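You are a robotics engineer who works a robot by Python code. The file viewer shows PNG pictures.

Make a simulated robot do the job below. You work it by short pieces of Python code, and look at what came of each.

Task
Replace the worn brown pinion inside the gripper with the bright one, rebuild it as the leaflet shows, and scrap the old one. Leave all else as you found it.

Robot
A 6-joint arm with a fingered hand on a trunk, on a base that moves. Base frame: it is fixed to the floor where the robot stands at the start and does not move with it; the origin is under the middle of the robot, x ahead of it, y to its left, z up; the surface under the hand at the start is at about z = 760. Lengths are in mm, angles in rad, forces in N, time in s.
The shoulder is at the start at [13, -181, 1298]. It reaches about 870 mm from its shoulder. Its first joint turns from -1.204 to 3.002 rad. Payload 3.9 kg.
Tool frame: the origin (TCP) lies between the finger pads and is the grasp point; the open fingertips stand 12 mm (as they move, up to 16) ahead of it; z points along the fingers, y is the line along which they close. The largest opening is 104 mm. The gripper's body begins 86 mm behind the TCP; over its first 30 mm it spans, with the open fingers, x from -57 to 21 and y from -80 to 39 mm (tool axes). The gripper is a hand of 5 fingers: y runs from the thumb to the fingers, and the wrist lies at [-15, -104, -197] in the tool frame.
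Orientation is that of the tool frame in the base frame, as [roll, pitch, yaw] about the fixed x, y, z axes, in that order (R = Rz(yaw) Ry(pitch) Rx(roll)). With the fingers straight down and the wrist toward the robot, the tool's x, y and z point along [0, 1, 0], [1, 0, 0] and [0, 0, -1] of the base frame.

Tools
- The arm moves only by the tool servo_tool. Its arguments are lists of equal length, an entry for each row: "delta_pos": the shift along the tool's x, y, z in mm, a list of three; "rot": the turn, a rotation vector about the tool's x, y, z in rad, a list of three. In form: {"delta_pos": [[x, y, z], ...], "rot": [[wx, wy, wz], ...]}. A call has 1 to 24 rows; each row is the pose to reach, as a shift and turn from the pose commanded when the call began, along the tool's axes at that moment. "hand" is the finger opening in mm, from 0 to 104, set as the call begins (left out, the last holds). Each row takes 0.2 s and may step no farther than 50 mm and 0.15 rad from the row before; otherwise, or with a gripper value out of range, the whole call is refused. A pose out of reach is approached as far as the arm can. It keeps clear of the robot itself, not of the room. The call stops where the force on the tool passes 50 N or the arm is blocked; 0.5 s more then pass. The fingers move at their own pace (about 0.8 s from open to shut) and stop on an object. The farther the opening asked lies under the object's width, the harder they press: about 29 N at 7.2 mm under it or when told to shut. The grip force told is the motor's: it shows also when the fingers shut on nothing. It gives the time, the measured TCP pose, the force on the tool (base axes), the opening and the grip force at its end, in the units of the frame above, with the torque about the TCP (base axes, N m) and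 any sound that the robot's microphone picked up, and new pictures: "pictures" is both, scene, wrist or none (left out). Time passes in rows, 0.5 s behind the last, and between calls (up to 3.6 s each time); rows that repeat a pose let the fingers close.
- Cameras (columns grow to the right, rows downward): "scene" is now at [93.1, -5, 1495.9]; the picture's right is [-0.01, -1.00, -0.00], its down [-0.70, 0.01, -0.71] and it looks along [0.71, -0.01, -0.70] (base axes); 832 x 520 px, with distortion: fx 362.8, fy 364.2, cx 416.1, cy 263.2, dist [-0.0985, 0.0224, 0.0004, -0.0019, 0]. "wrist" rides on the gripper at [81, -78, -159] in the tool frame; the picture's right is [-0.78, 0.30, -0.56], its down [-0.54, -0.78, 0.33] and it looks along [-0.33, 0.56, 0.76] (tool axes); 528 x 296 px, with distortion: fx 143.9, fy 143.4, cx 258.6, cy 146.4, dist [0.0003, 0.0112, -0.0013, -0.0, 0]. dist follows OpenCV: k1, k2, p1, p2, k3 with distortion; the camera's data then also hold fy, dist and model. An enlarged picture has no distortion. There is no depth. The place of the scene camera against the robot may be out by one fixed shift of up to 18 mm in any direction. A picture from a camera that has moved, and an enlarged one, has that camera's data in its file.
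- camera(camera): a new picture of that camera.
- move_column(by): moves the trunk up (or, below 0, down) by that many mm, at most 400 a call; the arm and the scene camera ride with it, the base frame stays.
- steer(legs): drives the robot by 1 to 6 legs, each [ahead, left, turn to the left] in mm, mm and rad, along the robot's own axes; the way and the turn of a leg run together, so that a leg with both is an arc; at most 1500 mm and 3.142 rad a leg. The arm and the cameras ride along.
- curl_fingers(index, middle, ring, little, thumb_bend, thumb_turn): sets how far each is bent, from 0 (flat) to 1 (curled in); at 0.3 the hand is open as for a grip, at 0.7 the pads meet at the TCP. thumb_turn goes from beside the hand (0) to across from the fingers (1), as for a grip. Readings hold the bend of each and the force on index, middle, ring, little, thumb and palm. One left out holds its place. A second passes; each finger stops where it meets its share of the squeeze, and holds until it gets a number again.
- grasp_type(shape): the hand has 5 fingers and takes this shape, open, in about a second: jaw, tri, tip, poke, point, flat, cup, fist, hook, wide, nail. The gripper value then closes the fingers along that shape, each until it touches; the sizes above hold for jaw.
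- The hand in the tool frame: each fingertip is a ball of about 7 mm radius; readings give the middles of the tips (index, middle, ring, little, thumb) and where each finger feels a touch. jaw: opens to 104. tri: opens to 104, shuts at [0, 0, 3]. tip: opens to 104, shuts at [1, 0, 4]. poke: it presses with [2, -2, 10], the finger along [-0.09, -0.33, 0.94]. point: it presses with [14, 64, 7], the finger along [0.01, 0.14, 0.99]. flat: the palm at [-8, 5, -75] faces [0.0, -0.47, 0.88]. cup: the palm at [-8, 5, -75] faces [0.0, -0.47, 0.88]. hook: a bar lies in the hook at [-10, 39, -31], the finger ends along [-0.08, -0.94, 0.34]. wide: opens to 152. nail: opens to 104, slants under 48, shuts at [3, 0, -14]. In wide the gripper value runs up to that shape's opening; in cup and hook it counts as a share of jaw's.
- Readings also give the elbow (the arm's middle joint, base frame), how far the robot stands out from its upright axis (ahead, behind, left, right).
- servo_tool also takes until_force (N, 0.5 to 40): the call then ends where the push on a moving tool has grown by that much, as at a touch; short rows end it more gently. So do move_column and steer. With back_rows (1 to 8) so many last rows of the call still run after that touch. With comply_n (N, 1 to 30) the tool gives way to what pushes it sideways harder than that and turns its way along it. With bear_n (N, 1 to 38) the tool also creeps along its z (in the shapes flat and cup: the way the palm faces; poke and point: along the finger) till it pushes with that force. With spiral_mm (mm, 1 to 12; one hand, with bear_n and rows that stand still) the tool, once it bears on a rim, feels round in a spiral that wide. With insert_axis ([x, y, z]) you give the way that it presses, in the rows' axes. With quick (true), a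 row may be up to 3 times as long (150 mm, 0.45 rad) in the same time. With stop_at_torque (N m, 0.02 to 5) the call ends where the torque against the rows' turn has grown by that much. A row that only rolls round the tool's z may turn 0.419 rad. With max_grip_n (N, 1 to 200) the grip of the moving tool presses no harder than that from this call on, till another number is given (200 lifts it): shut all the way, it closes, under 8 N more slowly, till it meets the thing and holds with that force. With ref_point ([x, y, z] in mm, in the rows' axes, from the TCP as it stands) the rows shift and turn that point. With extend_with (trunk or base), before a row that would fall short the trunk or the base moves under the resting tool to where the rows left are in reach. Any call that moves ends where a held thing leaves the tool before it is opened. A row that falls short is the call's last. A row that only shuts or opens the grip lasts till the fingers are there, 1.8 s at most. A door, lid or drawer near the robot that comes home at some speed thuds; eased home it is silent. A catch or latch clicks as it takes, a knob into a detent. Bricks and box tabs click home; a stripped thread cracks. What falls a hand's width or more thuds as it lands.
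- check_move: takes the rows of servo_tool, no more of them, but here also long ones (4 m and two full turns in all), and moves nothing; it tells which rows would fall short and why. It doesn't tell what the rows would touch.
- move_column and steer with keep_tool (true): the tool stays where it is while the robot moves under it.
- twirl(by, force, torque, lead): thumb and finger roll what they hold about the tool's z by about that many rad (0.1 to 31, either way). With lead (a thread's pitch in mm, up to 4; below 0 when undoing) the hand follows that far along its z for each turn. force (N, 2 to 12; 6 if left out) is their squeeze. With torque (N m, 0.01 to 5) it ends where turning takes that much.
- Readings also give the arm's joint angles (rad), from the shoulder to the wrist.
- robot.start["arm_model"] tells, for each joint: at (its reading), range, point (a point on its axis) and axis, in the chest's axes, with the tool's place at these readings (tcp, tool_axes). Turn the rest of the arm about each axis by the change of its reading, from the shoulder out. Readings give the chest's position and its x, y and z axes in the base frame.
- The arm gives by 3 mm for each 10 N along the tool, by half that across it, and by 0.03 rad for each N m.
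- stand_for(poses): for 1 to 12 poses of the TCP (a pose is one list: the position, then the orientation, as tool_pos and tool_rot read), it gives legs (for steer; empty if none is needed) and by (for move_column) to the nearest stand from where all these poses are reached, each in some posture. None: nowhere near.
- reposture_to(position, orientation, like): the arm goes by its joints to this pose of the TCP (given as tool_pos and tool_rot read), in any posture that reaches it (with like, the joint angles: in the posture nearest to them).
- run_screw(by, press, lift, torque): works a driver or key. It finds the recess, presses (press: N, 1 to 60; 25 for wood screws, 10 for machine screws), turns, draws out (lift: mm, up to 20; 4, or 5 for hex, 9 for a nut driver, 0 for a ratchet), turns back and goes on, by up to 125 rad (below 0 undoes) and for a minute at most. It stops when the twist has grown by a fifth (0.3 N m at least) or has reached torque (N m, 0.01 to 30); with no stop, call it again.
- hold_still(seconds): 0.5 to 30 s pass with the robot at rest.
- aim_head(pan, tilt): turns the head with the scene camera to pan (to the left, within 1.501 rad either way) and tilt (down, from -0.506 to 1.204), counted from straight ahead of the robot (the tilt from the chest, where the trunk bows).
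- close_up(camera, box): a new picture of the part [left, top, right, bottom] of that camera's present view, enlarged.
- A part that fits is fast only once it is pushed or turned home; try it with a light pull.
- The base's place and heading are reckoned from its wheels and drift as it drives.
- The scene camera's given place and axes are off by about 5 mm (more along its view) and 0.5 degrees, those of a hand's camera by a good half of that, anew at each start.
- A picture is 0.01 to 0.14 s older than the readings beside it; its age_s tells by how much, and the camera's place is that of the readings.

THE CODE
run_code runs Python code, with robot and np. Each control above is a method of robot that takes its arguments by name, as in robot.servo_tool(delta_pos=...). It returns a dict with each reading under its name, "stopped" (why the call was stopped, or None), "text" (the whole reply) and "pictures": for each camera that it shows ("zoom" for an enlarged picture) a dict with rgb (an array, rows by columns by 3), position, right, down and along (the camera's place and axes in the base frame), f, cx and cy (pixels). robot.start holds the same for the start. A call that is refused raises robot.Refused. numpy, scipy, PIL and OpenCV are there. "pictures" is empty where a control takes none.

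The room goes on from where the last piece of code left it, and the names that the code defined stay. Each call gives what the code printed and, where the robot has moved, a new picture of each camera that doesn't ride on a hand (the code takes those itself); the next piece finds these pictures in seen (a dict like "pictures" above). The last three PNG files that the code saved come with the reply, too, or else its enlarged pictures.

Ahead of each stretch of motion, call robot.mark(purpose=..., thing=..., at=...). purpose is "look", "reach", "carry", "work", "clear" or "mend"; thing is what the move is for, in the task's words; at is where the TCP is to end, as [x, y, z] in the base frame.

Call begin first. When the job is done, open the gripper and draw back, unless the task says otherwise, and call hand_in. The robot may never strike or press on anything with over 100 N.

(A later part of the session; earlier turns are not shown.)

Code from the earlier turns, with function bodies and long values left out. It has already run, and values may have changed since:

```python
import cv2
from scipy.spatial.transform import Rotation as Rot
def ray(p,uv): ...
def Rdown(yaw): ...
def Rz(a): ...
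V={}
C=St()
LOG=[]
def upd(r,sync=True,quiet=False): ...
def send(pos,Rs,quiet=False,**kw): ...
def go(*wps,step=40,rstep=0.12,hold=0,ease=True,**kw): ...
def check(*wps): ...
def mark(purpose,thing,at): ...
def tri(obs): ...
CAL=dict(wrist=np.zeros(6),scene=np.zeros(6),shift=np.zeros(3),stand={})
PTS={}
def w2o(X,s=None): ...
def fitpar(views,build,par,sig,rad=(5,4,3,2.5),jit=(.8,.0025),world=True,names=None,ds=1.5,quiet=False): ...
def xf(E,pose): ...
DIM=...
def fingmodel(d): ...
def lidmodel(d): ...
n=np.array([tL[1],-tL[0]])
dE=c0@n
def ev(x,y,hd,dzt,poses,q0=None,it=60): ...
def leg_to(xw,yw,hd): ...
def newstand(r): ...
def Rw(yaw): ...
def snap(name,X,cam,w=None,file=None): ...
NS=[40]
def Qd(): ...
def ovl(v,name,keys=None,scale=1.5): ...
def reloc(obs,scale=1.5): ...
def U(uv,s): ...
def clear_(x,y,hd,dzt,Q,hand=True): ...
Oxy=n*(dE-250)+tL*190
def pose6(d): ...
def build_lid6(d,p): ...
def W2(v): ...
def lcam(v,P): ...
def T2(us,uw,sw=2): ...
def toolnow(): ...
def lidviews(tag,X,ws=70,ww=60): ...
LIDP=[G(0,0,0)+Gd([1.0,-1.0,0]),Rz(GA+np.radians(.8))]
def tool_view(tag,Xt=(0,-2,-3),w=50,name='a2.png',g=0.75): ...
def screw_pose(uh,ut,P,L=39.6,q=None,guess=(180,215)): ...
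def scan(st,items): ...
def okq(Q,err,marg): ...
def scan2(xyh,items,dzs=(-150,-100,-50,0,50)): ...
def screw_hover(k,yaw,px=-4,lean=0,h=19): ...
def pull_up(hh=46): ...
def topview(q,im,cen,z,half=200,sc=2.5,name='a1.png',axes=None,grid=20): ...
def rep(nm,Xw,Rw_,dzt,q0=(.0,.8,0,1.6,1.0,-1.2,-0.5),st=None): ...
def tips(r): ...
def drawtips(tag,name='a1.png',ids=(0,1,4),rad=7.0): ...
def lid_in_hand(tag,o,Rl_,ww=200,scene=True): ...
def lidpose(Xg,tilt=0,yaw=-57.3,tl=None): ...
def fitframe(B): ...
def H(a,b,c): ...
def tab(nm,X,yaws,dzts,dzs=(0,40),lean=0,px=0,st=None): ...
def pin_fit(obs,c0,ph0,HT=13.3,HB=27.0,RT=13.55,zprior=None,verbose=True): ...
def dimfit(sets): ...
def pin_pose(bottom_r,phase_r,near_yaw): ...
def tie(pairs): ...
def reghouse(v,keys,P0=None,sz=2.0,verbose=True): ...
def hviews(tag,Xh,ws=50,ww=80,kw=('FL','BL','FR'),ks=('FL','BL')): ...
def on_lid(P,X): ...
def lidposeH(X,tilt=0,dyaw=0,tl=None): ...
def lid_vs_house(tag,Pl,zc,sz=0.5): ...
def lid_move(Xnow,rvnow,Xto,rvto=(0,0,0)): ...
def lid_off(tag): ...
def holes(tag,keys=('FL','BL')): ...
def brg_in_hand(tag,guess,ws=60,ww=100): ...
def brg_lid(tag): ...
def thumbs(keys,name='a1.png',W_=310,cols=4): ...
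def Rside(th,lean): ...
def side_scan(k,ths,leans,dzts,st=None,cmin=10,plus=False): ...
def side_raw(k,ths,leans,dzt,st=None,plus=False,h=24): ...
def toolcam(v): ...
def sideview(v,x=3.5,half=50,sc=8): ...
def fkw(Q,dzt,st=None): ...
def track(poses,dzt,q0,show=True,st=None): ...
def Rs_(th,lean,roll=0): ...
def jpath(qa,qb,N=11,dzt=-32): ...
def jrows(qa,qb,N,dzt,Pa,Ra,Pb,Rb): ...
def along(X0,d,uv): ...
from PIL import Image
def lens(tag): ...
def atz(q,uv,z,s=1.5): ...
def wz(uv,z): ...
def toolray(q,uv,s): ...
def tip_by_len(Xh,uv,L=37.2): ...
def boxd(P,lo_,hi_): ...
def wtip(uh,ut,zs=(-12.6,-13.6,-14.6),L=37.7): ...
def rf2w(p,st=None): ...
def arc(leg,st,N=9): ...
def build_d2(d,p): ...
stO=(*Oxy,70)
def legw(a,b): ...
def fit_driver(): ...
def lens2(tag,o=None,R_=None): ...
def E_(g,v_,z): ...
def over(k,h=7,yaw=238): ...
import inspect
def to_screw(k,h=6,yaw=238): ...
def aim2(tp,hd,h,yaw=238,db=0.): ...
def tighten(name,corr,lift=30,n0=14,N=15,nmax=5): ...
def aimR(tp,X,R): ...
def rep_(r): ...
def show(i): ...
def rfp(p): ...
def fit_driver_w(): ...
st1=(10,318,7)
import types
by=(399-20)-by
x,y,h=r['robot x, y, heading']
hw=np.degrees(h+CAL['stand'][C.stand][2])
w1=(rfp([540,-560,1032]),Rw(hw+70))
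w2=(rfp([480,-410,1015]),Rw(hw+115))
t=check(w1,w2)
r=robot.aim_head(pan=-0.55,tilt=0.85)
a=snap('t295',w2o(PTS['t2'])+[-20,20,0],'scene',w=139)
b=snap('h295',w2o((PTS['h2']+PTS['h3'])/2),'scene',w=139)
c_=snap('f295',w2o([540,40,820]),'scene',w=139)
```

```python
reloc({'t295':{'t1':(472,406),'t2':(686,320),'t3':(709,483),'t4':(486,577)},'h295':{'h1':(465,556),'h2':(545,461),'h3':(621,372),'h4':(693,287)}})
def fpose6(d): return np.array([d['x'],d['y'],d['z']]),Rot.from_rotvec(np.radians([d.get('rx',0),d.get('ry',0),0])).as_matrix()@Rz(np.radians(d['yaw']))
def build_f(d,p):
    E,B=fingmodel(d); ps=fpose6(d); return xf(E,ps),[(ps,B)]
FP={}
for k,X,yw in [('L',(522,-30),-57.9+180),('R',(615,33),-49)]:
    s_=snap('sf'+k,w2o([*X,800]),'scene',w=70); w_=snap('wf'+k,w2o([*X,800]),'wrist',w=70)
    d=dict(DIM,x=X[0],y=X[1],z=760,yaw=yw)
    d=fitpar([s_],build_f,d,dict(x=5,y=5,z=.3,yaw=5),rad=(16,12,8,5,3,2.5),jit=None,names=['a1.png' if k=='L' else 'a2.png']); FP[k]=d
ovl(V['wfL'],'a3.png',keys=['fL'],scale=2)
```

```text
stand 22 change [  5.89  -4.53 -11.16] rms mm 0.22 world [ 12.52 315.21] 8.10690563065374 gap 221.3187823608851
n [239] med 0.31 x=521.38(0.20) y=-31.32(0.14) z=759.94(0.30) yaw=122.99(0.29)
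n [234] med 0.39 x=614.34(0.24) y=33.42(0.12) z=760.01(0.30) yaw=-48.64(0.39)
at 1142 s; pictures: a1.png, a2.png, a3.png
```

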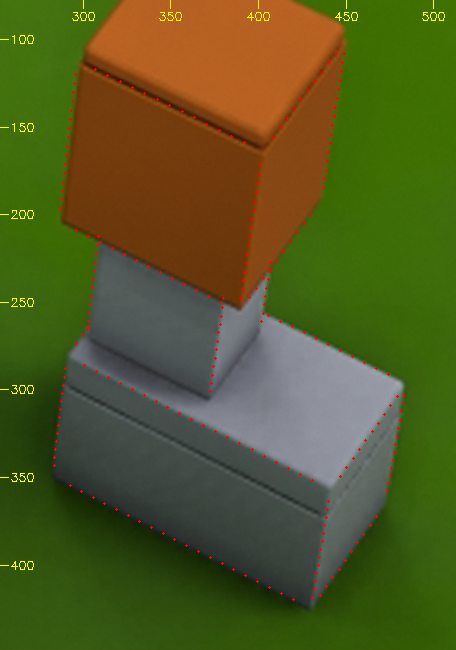

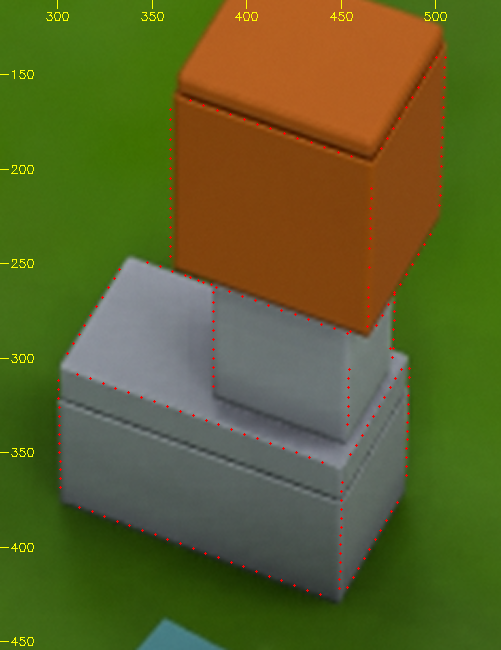

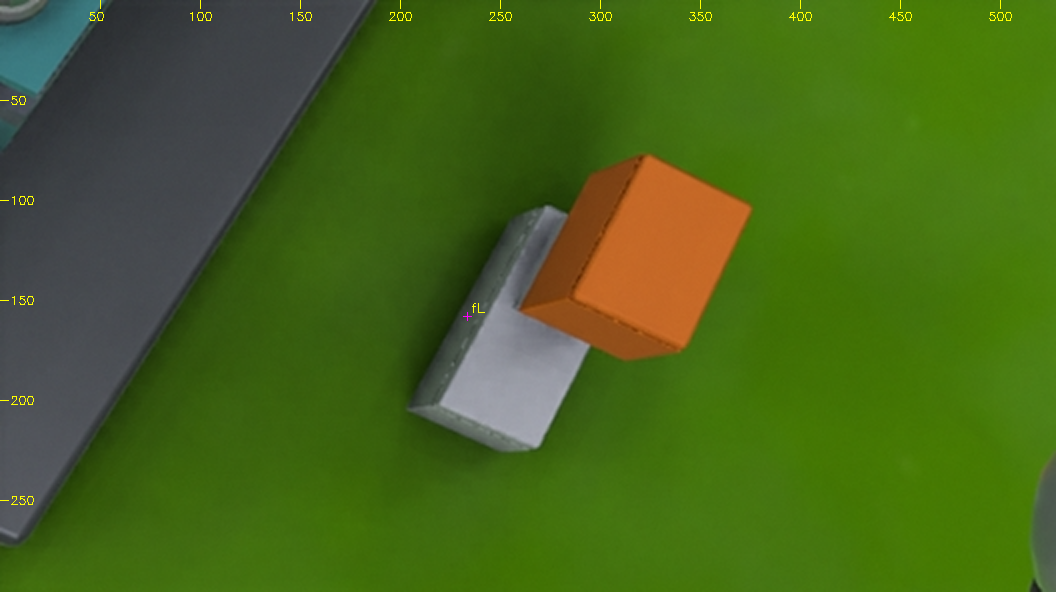

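```python
for i in (5,6,8,11,14,15,17,19): print(i,LOG[i]['grip_width'],LOG[i]['finger forces'],LOG[i]['fingertips'],LOG[i].get('touch'))
d=fitpar([V['wfL']],build_f,dict(FP['L'],x=FP['L']['x']+3,y=FP['L']['y']-5),dict(x=5,y=5,z=3,yaw=5),rad=(16,12,8,5,3,2.5),jit=None,names=['a1.png']); FW=d
s0=robot.camera(camera='scene')['pictures']['scene']
z=robot.close_up(camera='scene',box=[395,130,535,240])['pictures']['zoom']; Image.fromarray(cv2.resize(z['rgb'],None,fx=1.5,fy=1.5,interpolation=cv2.INTER_CUBIC)).save('a2.png')
print([k for k in V if 'leaf' in k.lower() or k.startswith('lf') or k.startswith('L')][:30])
```

```text
5 45.6 [0.0, 0.0, 0.0, 0.0, 0.0, 0.0] [[8.6, 29.5, 3.9], [-7.7, 29.8, 4.3], [-24.9, -7.1, -55.9], [-37.7, -7.8, -62.4], [-0.3, -32.0, 2.5]] None
6 24.8 [14.2, 12.0, 0.0, 0.0, 27.3, 0.1] [[8.5, 20.7, 4.4], [-8.6, 19.8, 3.2], [-24.2, -6.2, -64.5], [-35.6, -6.7, -68.9], [-0.5, -21.8, 3.6]] [[9.0, 16.9, 4.2], [-5.1, 16.9, 5.2], None, None, [0.0, -17.0, 2.7]]
8 24.4 [14.4, 12.1, 0.0, 0.0, 25.9, 0.1] [[8.5, 20.7, 4.4], [-8.6, 19.8, 3.2], [-24.9, -4.5, -66.4], [-37.2, -3.9, -71.2], [-0.5, -21.8, 3.6]] [[9.2, 17.1, 3.5], [-3.6, 16.6, 5.5], None, None, [1.0, -16.9, 3.4]]
11 27.6 [7.4, 1.0, 0.0, 0.1, 6.2, 0.1] [[9.2, 22.9, 3.4], [-8.6, 17.8, 3.5], [-24.9, -4.5, -66.4], [-37.2, -3.9, -71.2], [1.5, -21.5, 1.4]] [[8.5, 18.6, 4.2], [-3.0, 16.9, 3.1], None, None, [2.0, -14.9, 1.8]]
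14 43.8 [0.1, 0.0, 0.0, 0.1, 0.0, 0.0] [[8.3, 29.4, 3.9], [-8.6, 28.8, 3.4], [-25.3, -6.7, -55.5], [-36.2, -7.7, -61.2], [-0.2, -29.7, 2.5]] None
15 28.4 [9.3, 7.6, 0.0, 0.1, 16.9, 0.0] [[9.0, 21.1, 3.8], [-8.9, 21.2, 3.2], [-25.9, -6.7, -63.7], [-36.0, -7.3, -68.3], [0.1, -23.7, 3.8]] [[7.9, 15.8, 3.7], [-8.6, 15.3, 3.2], None, None, [0.2, -18.3, 3.4]]
17 27.5 [9.3, 7.7, 0.0, 0.1, 17.1, 0.0] [[9.0, 21.1, 3.8], [-8.9, 20.8, 4.0], [-25.6, -3.7, -64.3], [-38.0, -5.2, -69.9], [0.9, -22.9, 3.1]] [[9.6, 16.0, 4.1], [-8.8, 16.2, 4.4], None, None, [-0.6, -17.9, 3.4]]
19 27.4 [9.2, 8.1, 0.0, 0.1, 17.2, 0.0] [[7.9, 19.8, 4.1], [-8.9, 20.8, 4.0], [-25.6, -3.7, -64.3], [-38.0, -5.2, -69.9], [-0.8, -23.0, 3.3]] [[8.1, 16.2, 3.7], [-8.9, 15.2, 3.0], None, None, [-0.7, -18.5, 3.3]]
n [216] med 0.28 x=526.54(0.39) y=-36.27(0.16) z=759.35(1.77) yaw=122.84(0.42)
[]
at 1142 s; pictures: a1.png, a2.png
```

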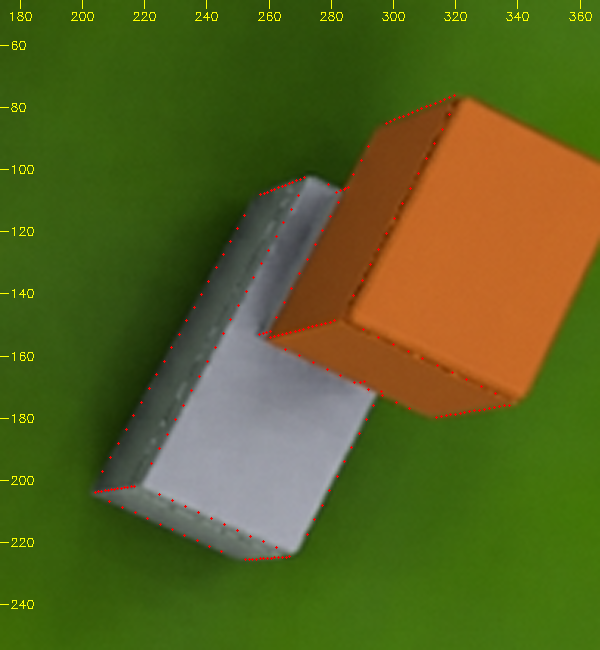

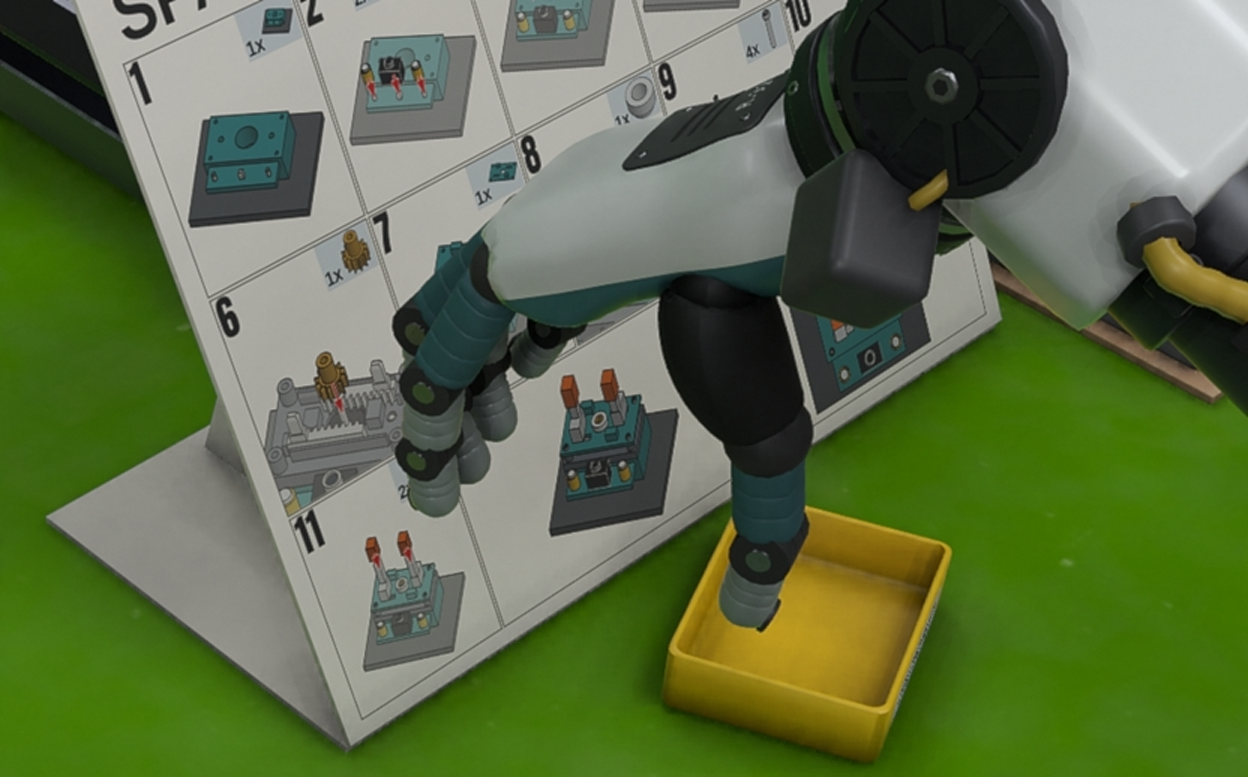

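```python
Xl=(np.array([FP['L']['x'],FP['L']['y']])+np.array([FW['x'],FW['y']]))/2
ph=w2o([*Xl,862]); Rh=Rw(123); mark('reach','left grey finger',w2o([*Xl,781.5]))
r=robot.grasp_type(shape='tri'); upd(r)
check((ph,Rh)); r=go((ph,Rh),step=35,hand=58,max_grip_n=18)
def fit_f(k,d0,names=('a1.png','a2.png'),sig=None,scene=True):
    NS[0]+=1; t=str(NS[0]); X=w2o([d0['x'],d0['y'],d0['z']+35])
    w_=snap('wf'+t,X,'wrist',w=90); sig=sig or dict(x=4,y=4,z=1.5,yaw=3)
    dw=fitpar([w_],build_f,d0,sig,rad=(16,12,8,5,3,2.5),jit=None,names=[names[0]])
    p,R=toolnow(); o,Rf=fpose6(dw); tl=(w2o(o)-p)@R; print('block in tool',tl.round(1),'yaw rel %.1f'%np.degrees(np.arctan2(*(R.T@W2(Rf[:,0]))[1::-1])))
    if scene:
        s_=snap('sf'+t,X,'scene',w=70); Image.fromarray(cv2.resize(s_['rgb'],None,fx=1.5,fy=1.5,interpolation=cv2.INTER_CUBIC)).save(names[1])
    return dw
dL=fit_f('L',dict(FP['L'],x=Xl[0],y=Xl[1]))
```

```text
t 1143.3 pos [ 544.3  -48.5 1019.8] rpy [-179.91    0.    120.09] F [0.4, -0.1, -0.3] M [0.02, -0.01, -0.02] w 101.8 gf 0.2 ff [0.0, 0.0, 0.0, 0.1, 0.1, 0.0] stop None
   > stops so far: 2
every row is in reach
t 1146.0 pos [532.8 -55.7 860. ] rpy [-180.02   -0.11  119.4 ] F [0.0, 0.2, 0.1] M [0.04, 0.01, -0.03] w 57.4 gf 0.0 ff [0.0, 0.1, 0.0, 0.1, 0.1, 0.0] stop None
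   > joints allow a turn about the tool's z of: [2.618, -1.396]
   > stops so far: 2
n [232] med 0.23 x=525.93(0.36) y=-35.26(0.11) z=759.34(0.79) yaw=122.83(0.35)
block in tool [ -1.9  -2.2 100.2] yaw rel -0.1
at 1146 s; pictures: scene, a1.png, a2.png
```

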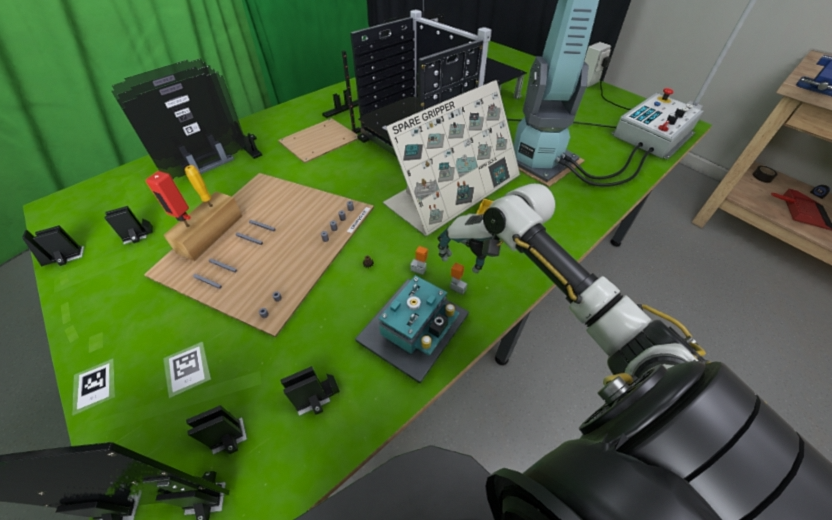

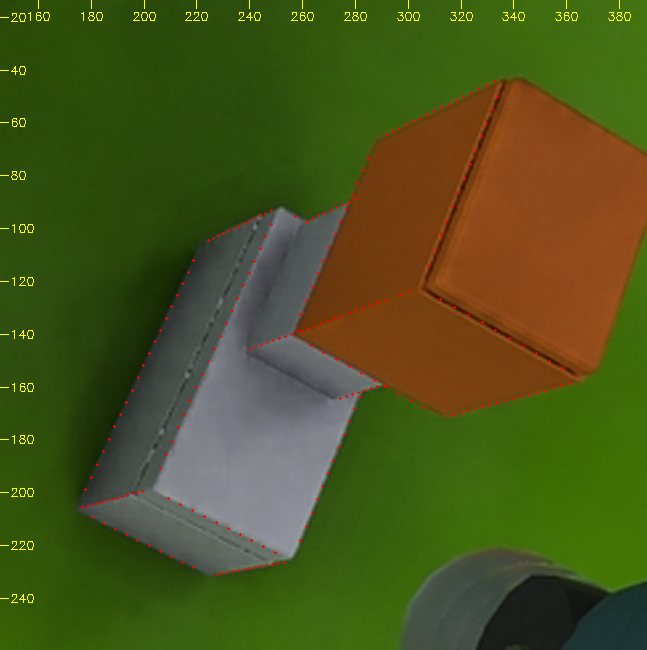

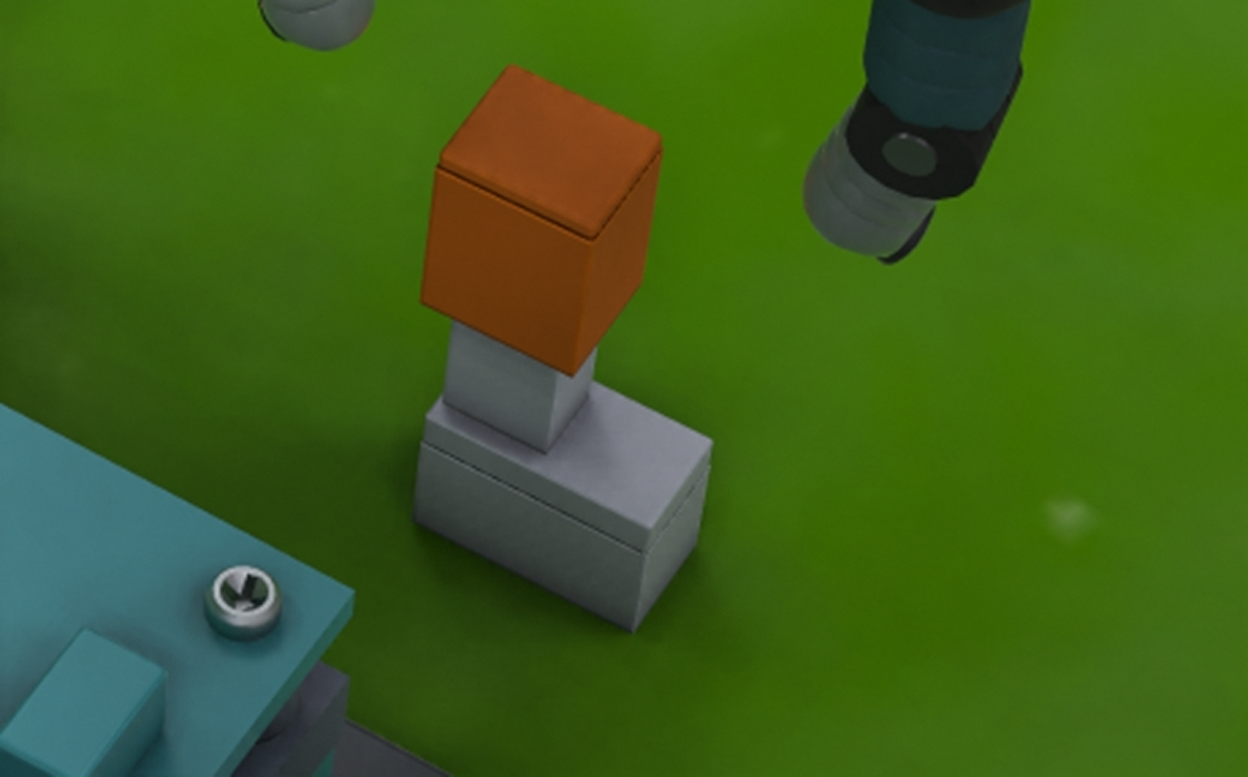

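```python
pm,Rm=toolnow(); dl=Rm@np.array([-1.9,-1.4,78.7]); print(dl)
mark('reach','left grey finger',C.p+dl)
r=go((C.p+dl*[1,1,.25],),(C.p+dl,),step=18,hand=52); print(r['fingertips'])
dL=fit_f('L',dL)
```

```text
[ -0.33  -2.12 -78.71]
t 1147.6 pos [532.7 -59.4 781.7] rpy [-180.02   -0.11  119.4 ] F [-0.4, 0.7, 0.5] M [-0.03, -0.03, -0.01] w 51.6 gf 0.0 ff [0.0, 0.0, 0.1, 0.0, 0.0, 0.0] stop None
   > joints allow a turn about the tool's z of: [3.142, -1.047]
   > stops so far: 2
[[9.2, 32.7, 4.3], [-8.9, 33.2, 4.0], [-25.0, -7.1, -54.5], [-36.5, -7.6, -60.7], [-0.1, -33.7, 2.7]]
n [182] med 0.30 x=524.52(0.33) y=-36.62(0.08) z=759.42(0.45) yaw=123.03(0.31)
block in tool [ 2.3 -2.  20.5] yaw rel -0.4
at 1148 s; pictures: scene, a1.png, a2.png
```

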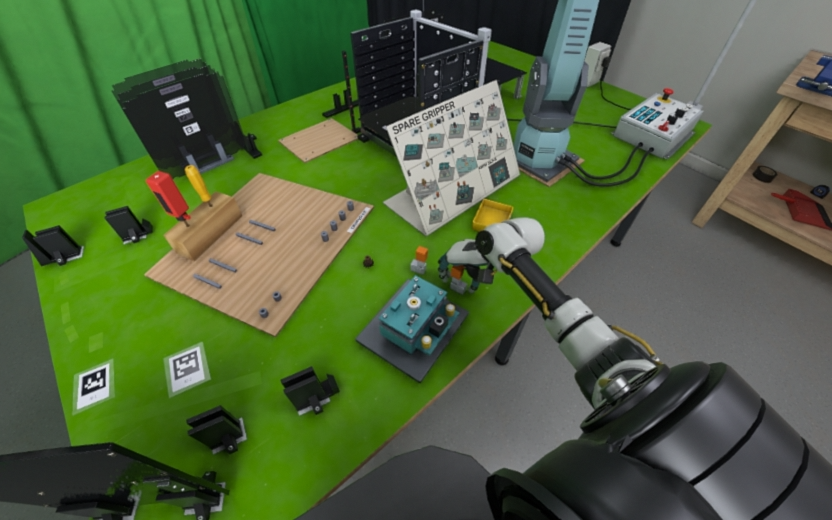

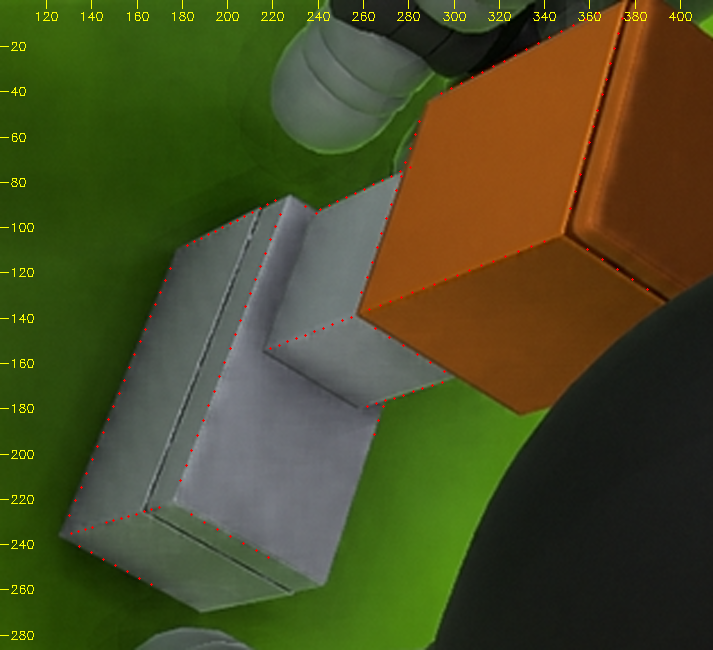

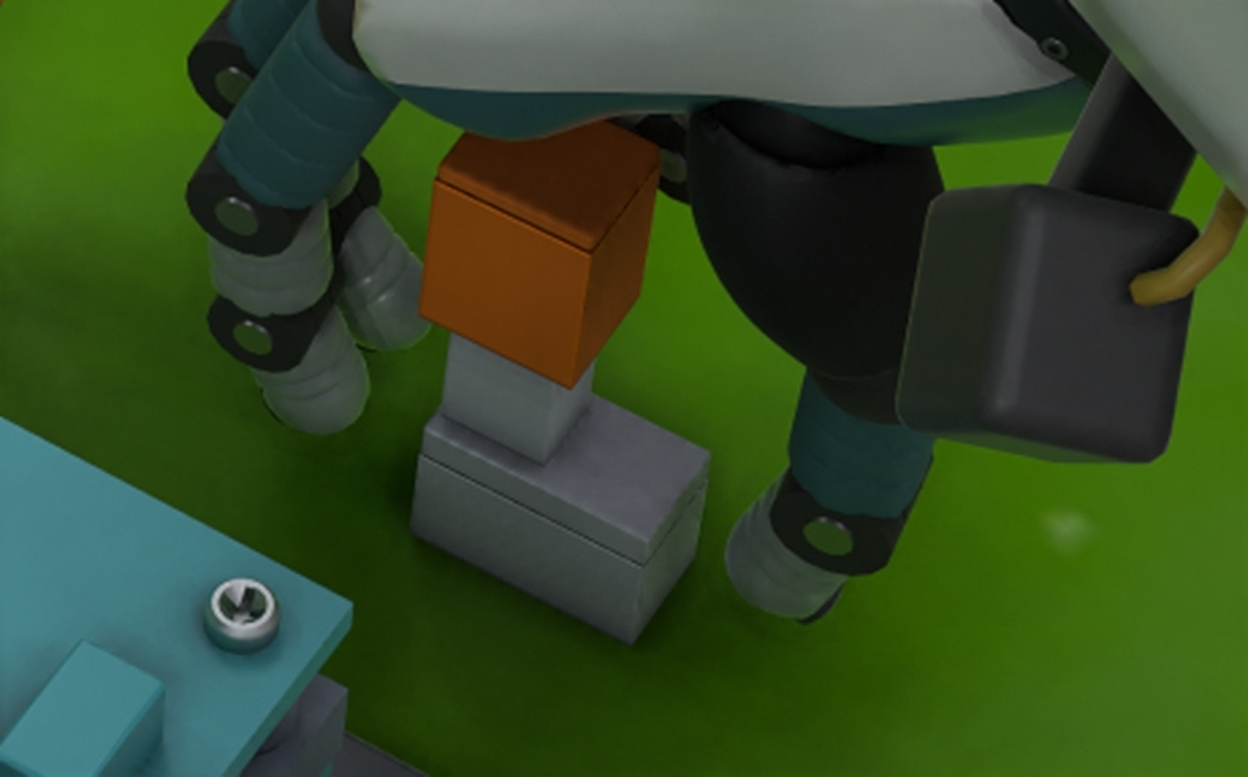

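```python
pm,Rm=toolnow(); dl=Rm@np.array([2.3,-1.3,-0.5]); p1=C.p+dl
r=send([p1,p1],[C.R]*2,hand=43)
dL=fit_f('L',dL,scene=False)
```

```text
t 1148.5 pos [530.9 -58.7 782.6] rpy [-180.02   -0.11  119.4 ] F [0.5, -0.2, 0.1] M [0.04, -0.01, 0.01] w 43.5 gf 0.2 ff [0.1, 0.0, 0.1, 0.0, 0.0, 0.1] stop None
   > joints allow a turn about the tool's z of: [3.142, -1.047]
   > stops so far: 2
n [161] med 0.47 x=528.10(0.40) y=-34.12(0.10) z=759.29(0.54) yaw=122.34(0.39)
block in tool [-0.6  1.4 20.6] yaw rel 0.3
at 1149 s; pictures: scene, a1.png
```

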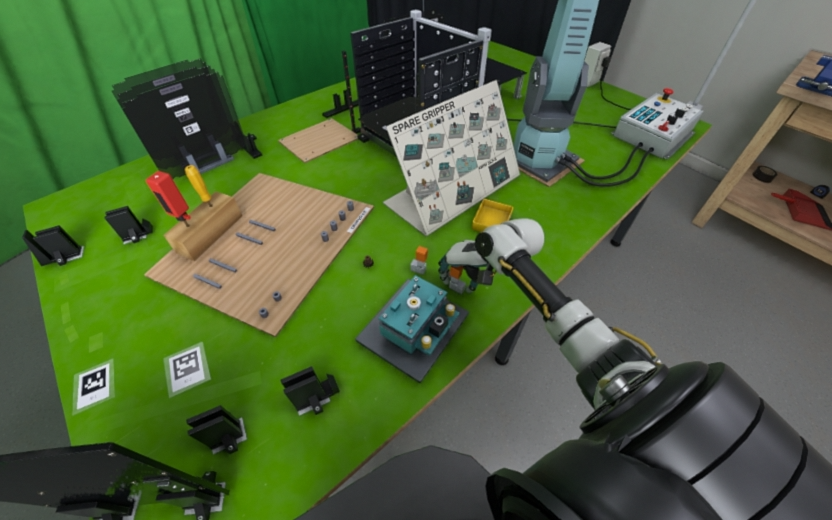

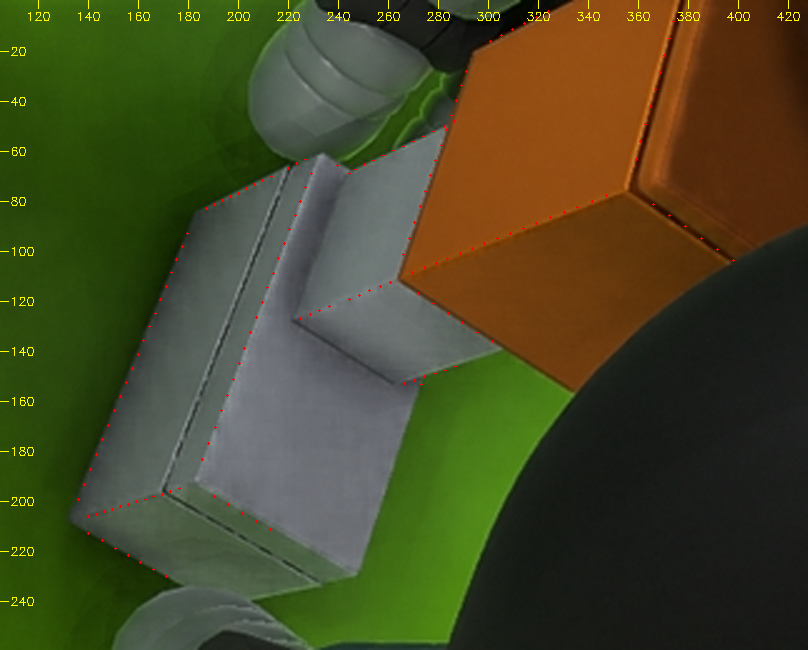

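```python
r=send([C.p]*4,[C.R]*4,hand=0,max_grip_n=18); print(r['fingertips'])
assert 25<r['grip_width']<31
eW=w2o([526,-35.5,0])-w2o([521.4,-31.3,0])
tgt=w2o(H(-35,-8.4,29))+eW+[0,0,20.6]; print(tgt)
mark('carry','left grey finger',tgt)
p0=C.p.copy()
w=[(p0+[0,0,25],),(np.r_[p0[:2]+(tgt-p0)[:2]*.05,tgt[2]-15],),(np.r_[p0[:2]+(tgt-p0)[:2]*.3,tgt[2]+8],),(np.r_[p0[:2]+(tgt-p0)[:2]*.85,tgt[2]+8],Rw(122.3)),(tgt,)]
check(*w); r=go(*w,step=28,hold=1); print(r['fingertips'])
lidviews('296',H(-35,-14,20),ws=40,ww=80)
```

```text
t 1150.3 pos [531.  -58.6 782.7] rpy [-180.02   -0.11  119.4 ] F [0.2, -0.2, -0.4] M [0.0, -0.01, 0.01] w 29.4 gf 17.4 ff [8.0, 7.6, 0.0, 0.0, 15.4, 0.0] stop None
   > mean force: [0.2, -0.11, 0.2]
   > touch: [[9.3, 17.1, 4.0], [-9.4, 17.0, 2.9], -, -, [-0.1, -18.3, 2.7]]
   > joints allow a turn about the tool's z of: [3.142, -1.047]
   > stops so far: 2
[[9.1, 20.6, 4.2], [-9.5, 21.2, 4.3], [-24.6, -6.8, -61.8], [-36.2, -7.9, -67.7], [0.2, -22.9, 3.1]]
[458.84 114.11 901.9 ]
every row is in reach
t 1153.7 pos [463.2 113.9 900.5] rpy [180.02  -0.11 118.77] F [-0.6, 0.0, -0.1] M [0.0, 0.04, -0.01] w 29.4 gf 18.5 ff [7.9, 7.5, 0.0, 0.0, 15.4, 0.0] stop None
   > touch: [[8.7, 17.0, 3.1], [-9.0, 17.5, 2.4], -, -, [-0.3, -17.9, 2.9]]
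   > joints allow a turn about the tool's z of: [0.524, -1.222]
   > stops so far: 2
[[9.1, 20.6, 4.2], [-9.5, 21.2, 4.3], [-25.7, -4.9, -64.8], [-37.7, -5.3, -70.0], [0.2, -22.9, 3.1]]
n [237] med 0.28 x=464.84(0.14) y=109.98(0.11) z=852.33(0.05) yaw=-57.68(0.18)
n [283] med 0.76 x=469.14(0.39) y=106.07(0.20) z=851.42(1.01) yaw=-58.27(0.28)
at 1154 s; pictures: scene, a1.png, a2.png
```

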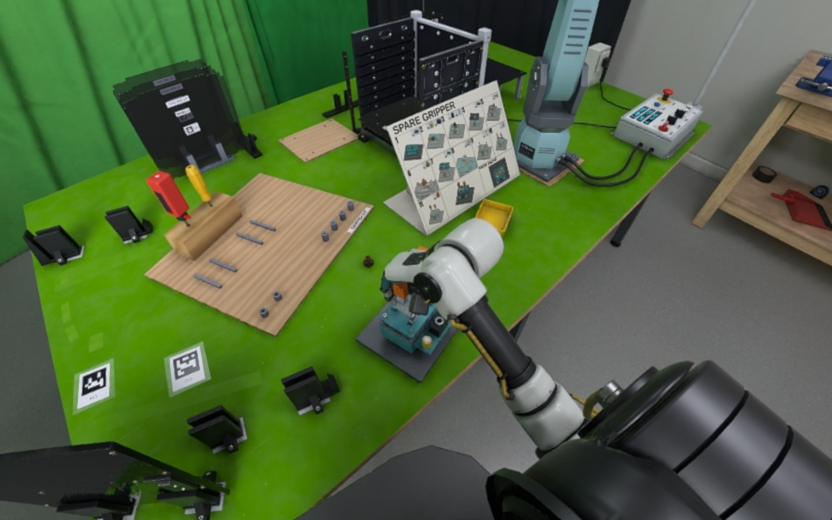

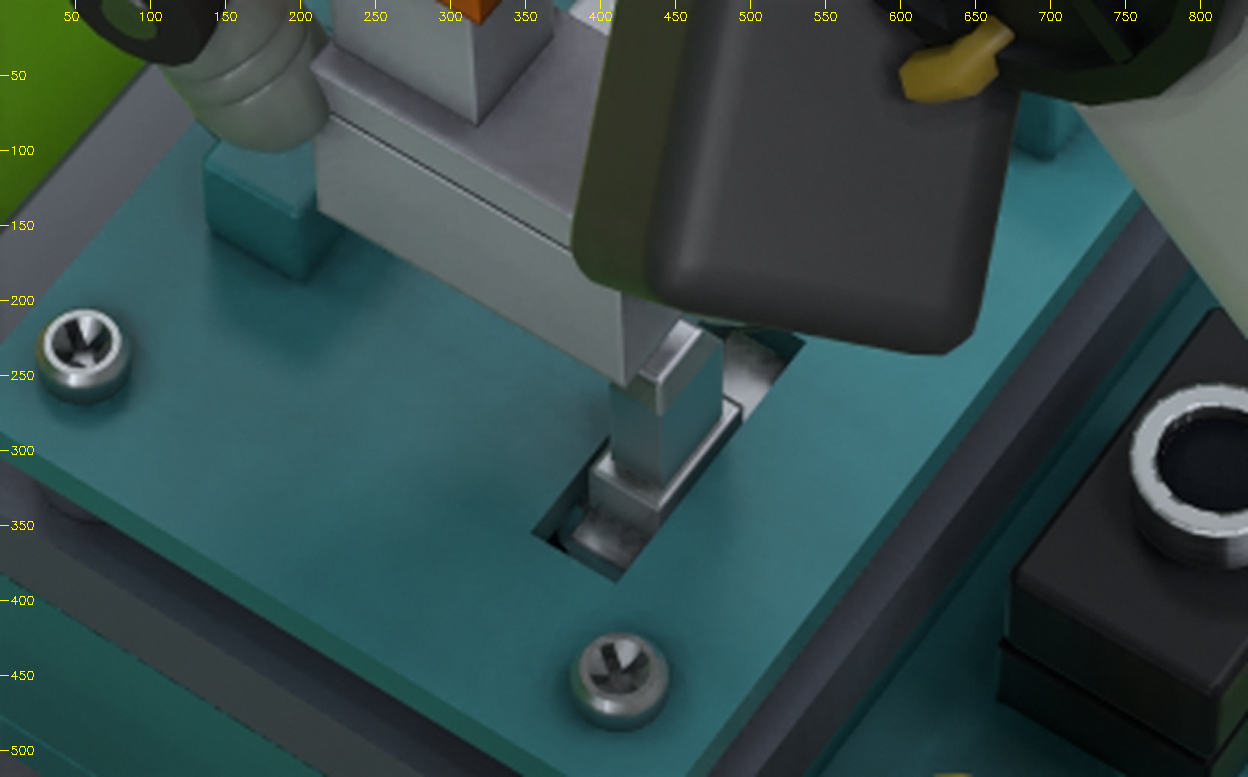

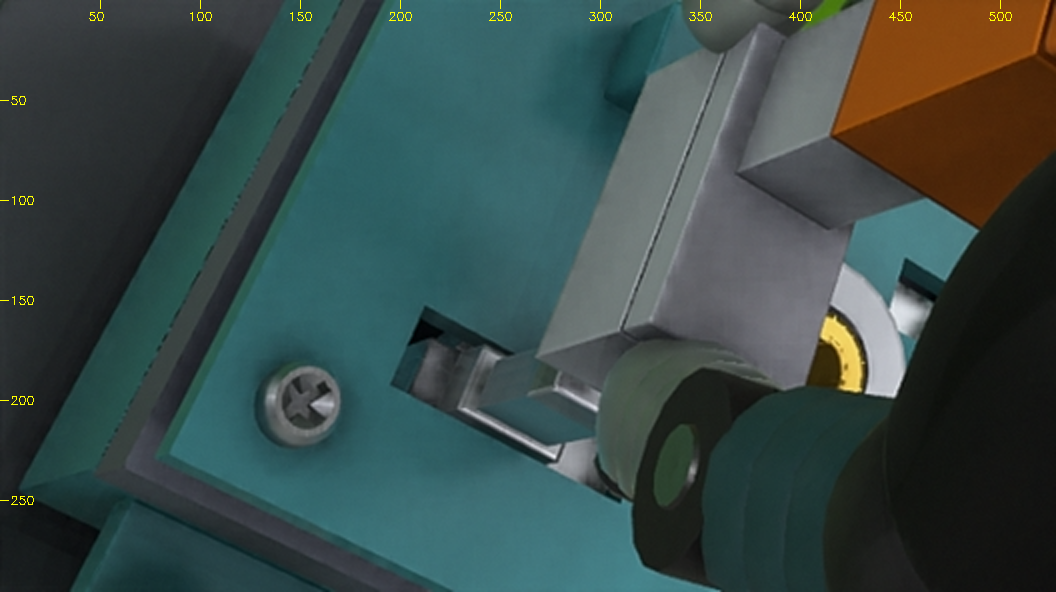

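```python
def post_edges(a0,b0,d):
    w,l,c0,c1,c2=d['tw'],d['tl'],d['c0'],d['c1'],d['c2']; w2,l2=d['tw2'],d['tl2']; sw,sl=d['sw'],d['sl']
    P=lambda x,y,z:np.array([a0+x,b0+y,z]); E=[]
    cs=[(1,1),(1,-1),(-1,-1),(-1,1)]
    for i,(sx,sy) in enumerate(cs):
        tx,ty=cs[(i+1)%4]
        E+=[(P(sx*w,sy*l,c0),P(sx*w,sy*l,c1)),(P(sx*w,sy*l,c1),P(tx*w,ty*l,c1)),(P(sx*w2,sy*l2,c2),P(tx*w2,ty*l2,c2)),(P(sx*sw,sy*sl,c0),P(tx*sw,ty*sl,c0))]
    return E,[(a0-w,a0+w,b0-l,b0+l,c0,c1),(a0-w2,a0+w2,b0-l2,b0+l2,c1,c2),(a0-sw,a0+sw,b0-sl,b0+sl,-5,c0)]
PD=dict(tw=4.6,tl=2.9,c0=1.6,c1=15.5,c2=18.5,tw2=3.6,tl2=1.6,sw=6.9,sl=4,aL=-35,bL=-18.4,aR=35,bR=18.4)
def build_lp(d,p):
    o,R=pose6(d); E,B=lidmodel(d); B=B+[(-11,11,-11,11,0,9)]
    for s in 'LR':
        if s in p.get('posts','LR'):
            e,b=post_edges(d['a'+s],d['b'+s],d); E=E+e; B=B+b
    return xf(E,(o,R)),[((o,R),B)]
vs=[V['sL279'],V['sL288'],V['wL276'],V['wL288'],V['f295']]
for v in vs: v['jid']=id(v)
d=dict(DIM,**PD,x=464.55,y=111.3,z=852.32,yaw=-57.66,rx=0,ry=0)
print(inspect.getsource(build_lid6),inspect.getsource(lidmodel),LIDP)
tpB=T2((625,386),(537,355)); tpB2=T2((318,210),(648,76)); p1_=T2((662,413),(552,389)); p2_=T2((662,482),(480,408))
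```

```text
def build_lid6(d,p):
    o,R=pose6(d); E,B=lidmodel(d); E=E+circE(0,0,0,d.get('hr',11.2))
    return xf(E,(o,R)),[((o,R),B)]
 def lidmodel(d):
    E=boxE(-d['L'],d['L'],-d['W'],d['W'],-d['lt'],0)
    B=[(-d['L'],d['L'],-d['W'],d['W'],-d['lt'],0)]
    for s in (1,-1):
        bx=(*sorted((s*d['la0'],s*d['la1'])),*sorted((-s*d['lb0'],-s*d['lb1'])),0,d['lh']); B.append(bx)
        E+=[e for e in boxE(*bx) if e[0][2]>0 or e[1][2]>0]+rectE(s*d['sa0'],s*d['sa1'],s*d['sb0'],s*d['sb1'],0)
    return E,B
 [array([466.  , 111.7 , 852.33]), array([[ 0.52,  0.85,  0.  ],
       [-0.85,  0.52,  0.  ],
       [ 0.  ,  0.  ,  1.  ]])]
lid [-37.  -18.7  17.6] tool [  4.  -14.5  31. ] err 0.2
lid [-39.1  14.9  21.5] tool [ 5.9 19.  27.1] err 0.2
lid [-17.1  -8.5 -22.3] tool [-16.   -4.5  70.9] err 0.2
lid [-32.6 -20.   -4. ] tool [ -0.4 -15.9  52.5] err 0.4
at 1154 s; pictures: none, as the robot has not moved
```

```python
vs=[V['s274'],V['s288'],V['sL288'],V['wL276'],V['f295']]
for v in vs: v['jid']=v['pid']
d=dict(DIM,**PD); d.update(x=464.55,y=111.3,z=852.32,yaw=-57.66,rx=0,ry=0)
d=fitpar(vs,build_lp,d,dict(aL=2,bL=1.5,aR=2,bR=1.5,tw=.5,tl=.5,c0=1,c1=1.5,c2=1.5,tw2=.7,tl2=.7,sw=.7,sl=.5),rad=(10,7,5,3,2.5,2),jit=(3,.006),ds=.8,names=['a1.png','a2.png',None,None,'a3.png'])
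PD={k:d[k] for k in PD}
```

```text
n [624, 507, 1327, 1471, 919] med 0.22 aL=-34.75(0.16) bL=-18.75(0.13) aR=33.82(0.11) bR=17.86(0.13) tw=5.33(0.10) tl=1.81(0.07) c0=2.42(0.25) c1=16.54(0.25) c2=16.56(0.26) tw2=3.57(0.30) tl2=1.77(0.08) sw=8.04(0.15) sl=4.15(0.10)
at 1154 s; pictures: a1.png, a2.png, a3.png
```

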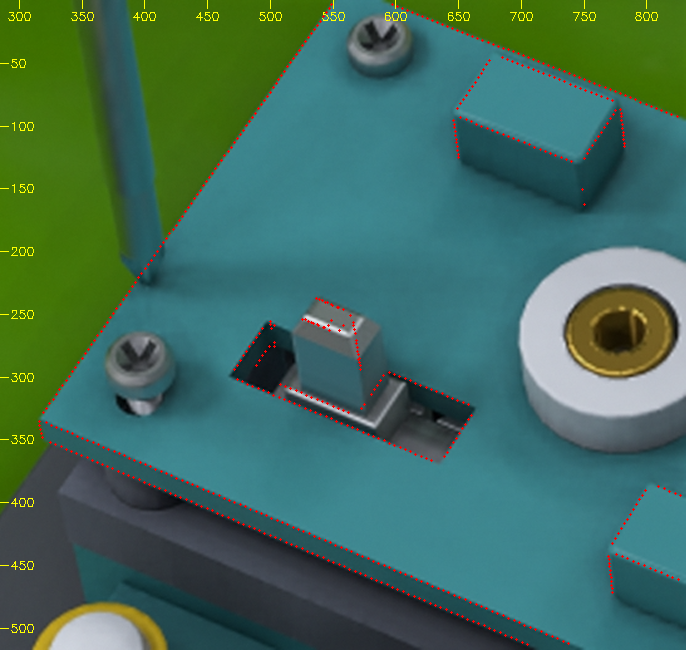

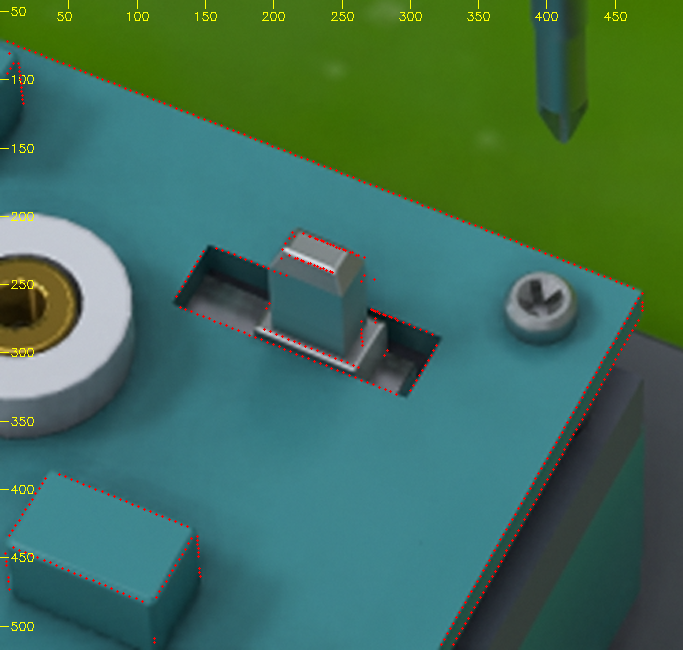

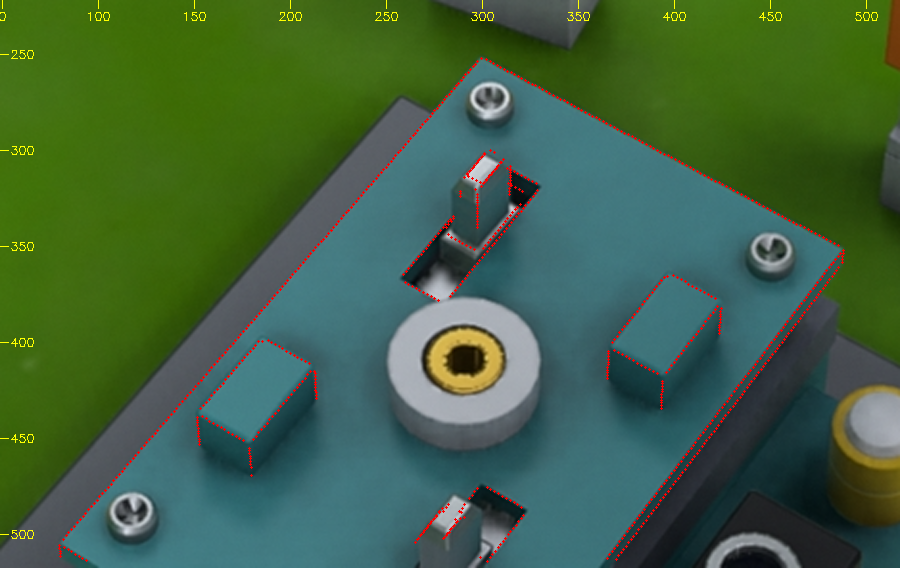

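```python
d=dict(DIM,**PD); d.update(x=464.55,y=111.3,z=852.32,yaw=-57.66,rx=0,ry=0,c2=16.5,c1=13,tw=5.6,tl=3.2,tw2=3.8,tl2=1.7,c0=1.8,sw=7.5,sl=4.2,aL=-34.7,aR=34.2,bL=-18.5,bR=18.2)
d=fitpar(vs,build_lp,d,dict(aL=1,bL=1,aR=1,bR=1,tw=.4,tl=.4,c0=.5,c1=.7,c2=.7,tw2=.4,tl2=.3,sw=.5,sl=.3),rad=(6,4,3,2.5,2),jit=(3,.006),ds=.8,names=['a1.png','a2.png',None,None,'a3.png'])
PD={k:d[k] for k in PD}
```

```text
n [612, 516, 1340, 1464, 938] med 0.22 aL=-35.11(0.15) bL=-18.58(0.12) aR=33.14(0.09) bR=18.06(0.12) tw=5.83(0.09) tl=3.04(0.07) c0=2.05(0.22) c1=13.95(0.21) c2=16.25(0.22) tw2=4.06(0.19) tl2=1.77(0.08) sw=7.96(0.12) sl=4.15(0.10)
at 1154 s; pictures: a1.png, a2.png, a3.png
```

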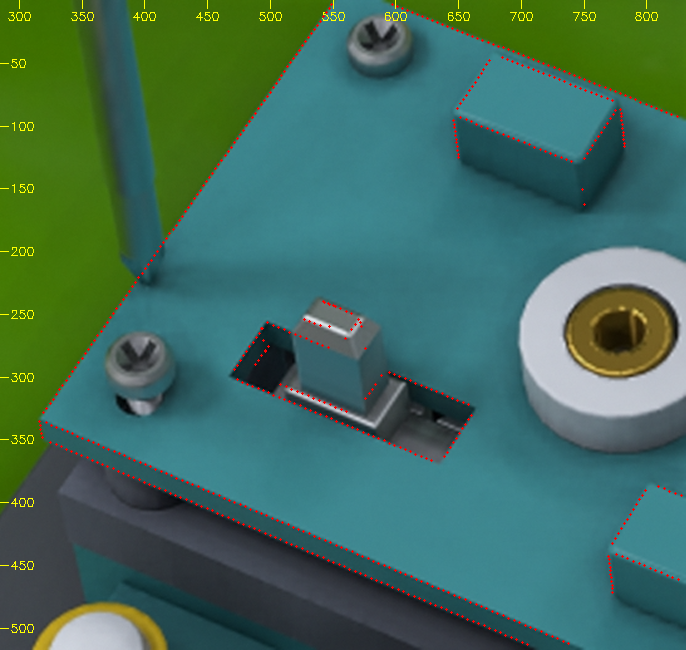

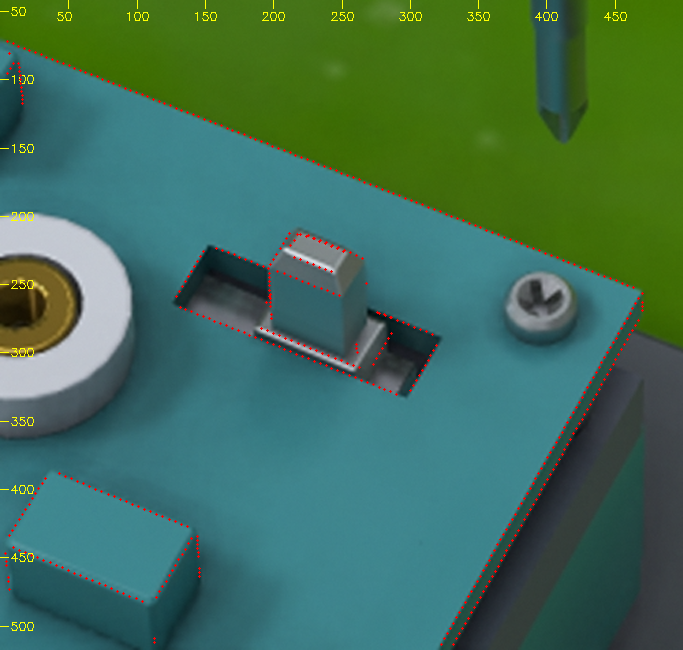

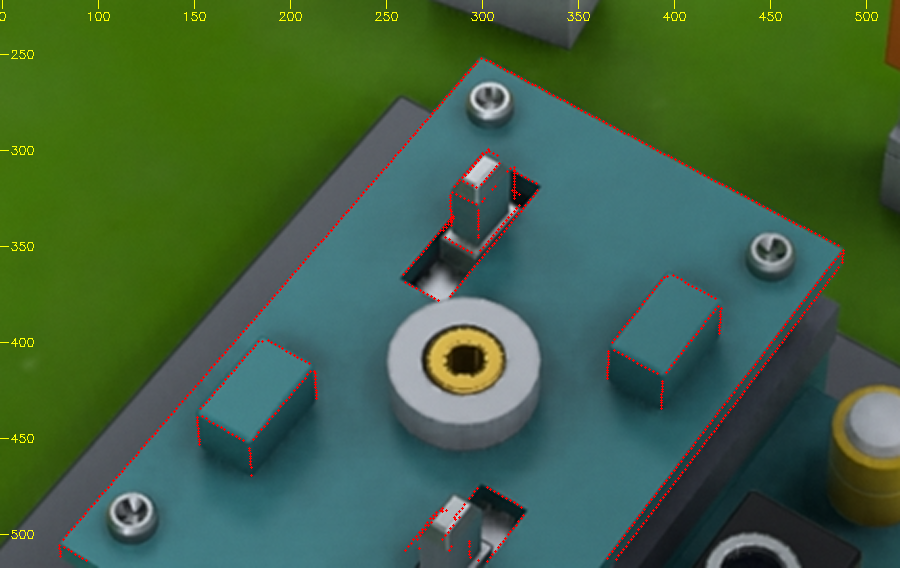

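```python
def regv(v,o=None):
    d=dict(DIM); d.update(x=464.55,y=111.3,z=852.32,yaw=-57.66,rx=0,ry=0)
    d=fitpar([v],build_lid6,d,dict(x=2,y=2,z=.05,yaw=.7),jit=None,rad=(10,7,5,3,2.5),quiet=False); return pose6(d)
P1=regv(V['sL288']); P2=regv(V['f295']); P3=regv(V['sL274'])
qa=lcam(V['s288'],P1); qb=lcam(V['f295'],P2); qc=lcam(V['s274'],P3)
print(tri([(qa,U((348.5,335.5),1.5)),(qb,U((450,468),1.5))]))
print(tri([(qc,U((827,376),1.5)),(qb,U((429,735),1.5))]))
for q,pts in [(qa,[(326,314),(385,336),(372,358),(311,334)]),(qc,[(808,356),(862,376),(846,396),(791,376)])]:
    for uv in pts:
        o,v=ray(q,U(uv,1.5)); print((o+v*(16.5-o[2])/v[2]).round(1),end=' ')
    print()
```

```text
n [612] med 0.31 x=464.59(0.06) y=111.44(0.08) z=852.31(0.05) yaw=-57.65(0.08)
n [415] med 0.31 x=464.73(0.09) y=110.33(0.10) z=852.32(0.05) yaw=-57.51(0.10)
n [612] med 0.31 x=464.50(0.06) y=111.35(0.08) z=852.31(0.05) yaw=-57.65(0.08)
(array([32.42, 17.78, 16.57]), np.float64(0.39177010940233886))
(array([-30.51, -19.2 ,  17.25]), np.float64(0.45023417613095573))
[28.9 19.8 16.5] [36.  19.9 16.5] [36.1 16.7 16.5] [28.6 16.7 16.5] 
[-34.  -16.9  16.5] [-27.4 -16.6  16.5] [-27.6 -19.7  16.5] [-34.4 -20.   16.5]
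at 1154 s; pictures: none, as the robot has not moved
```

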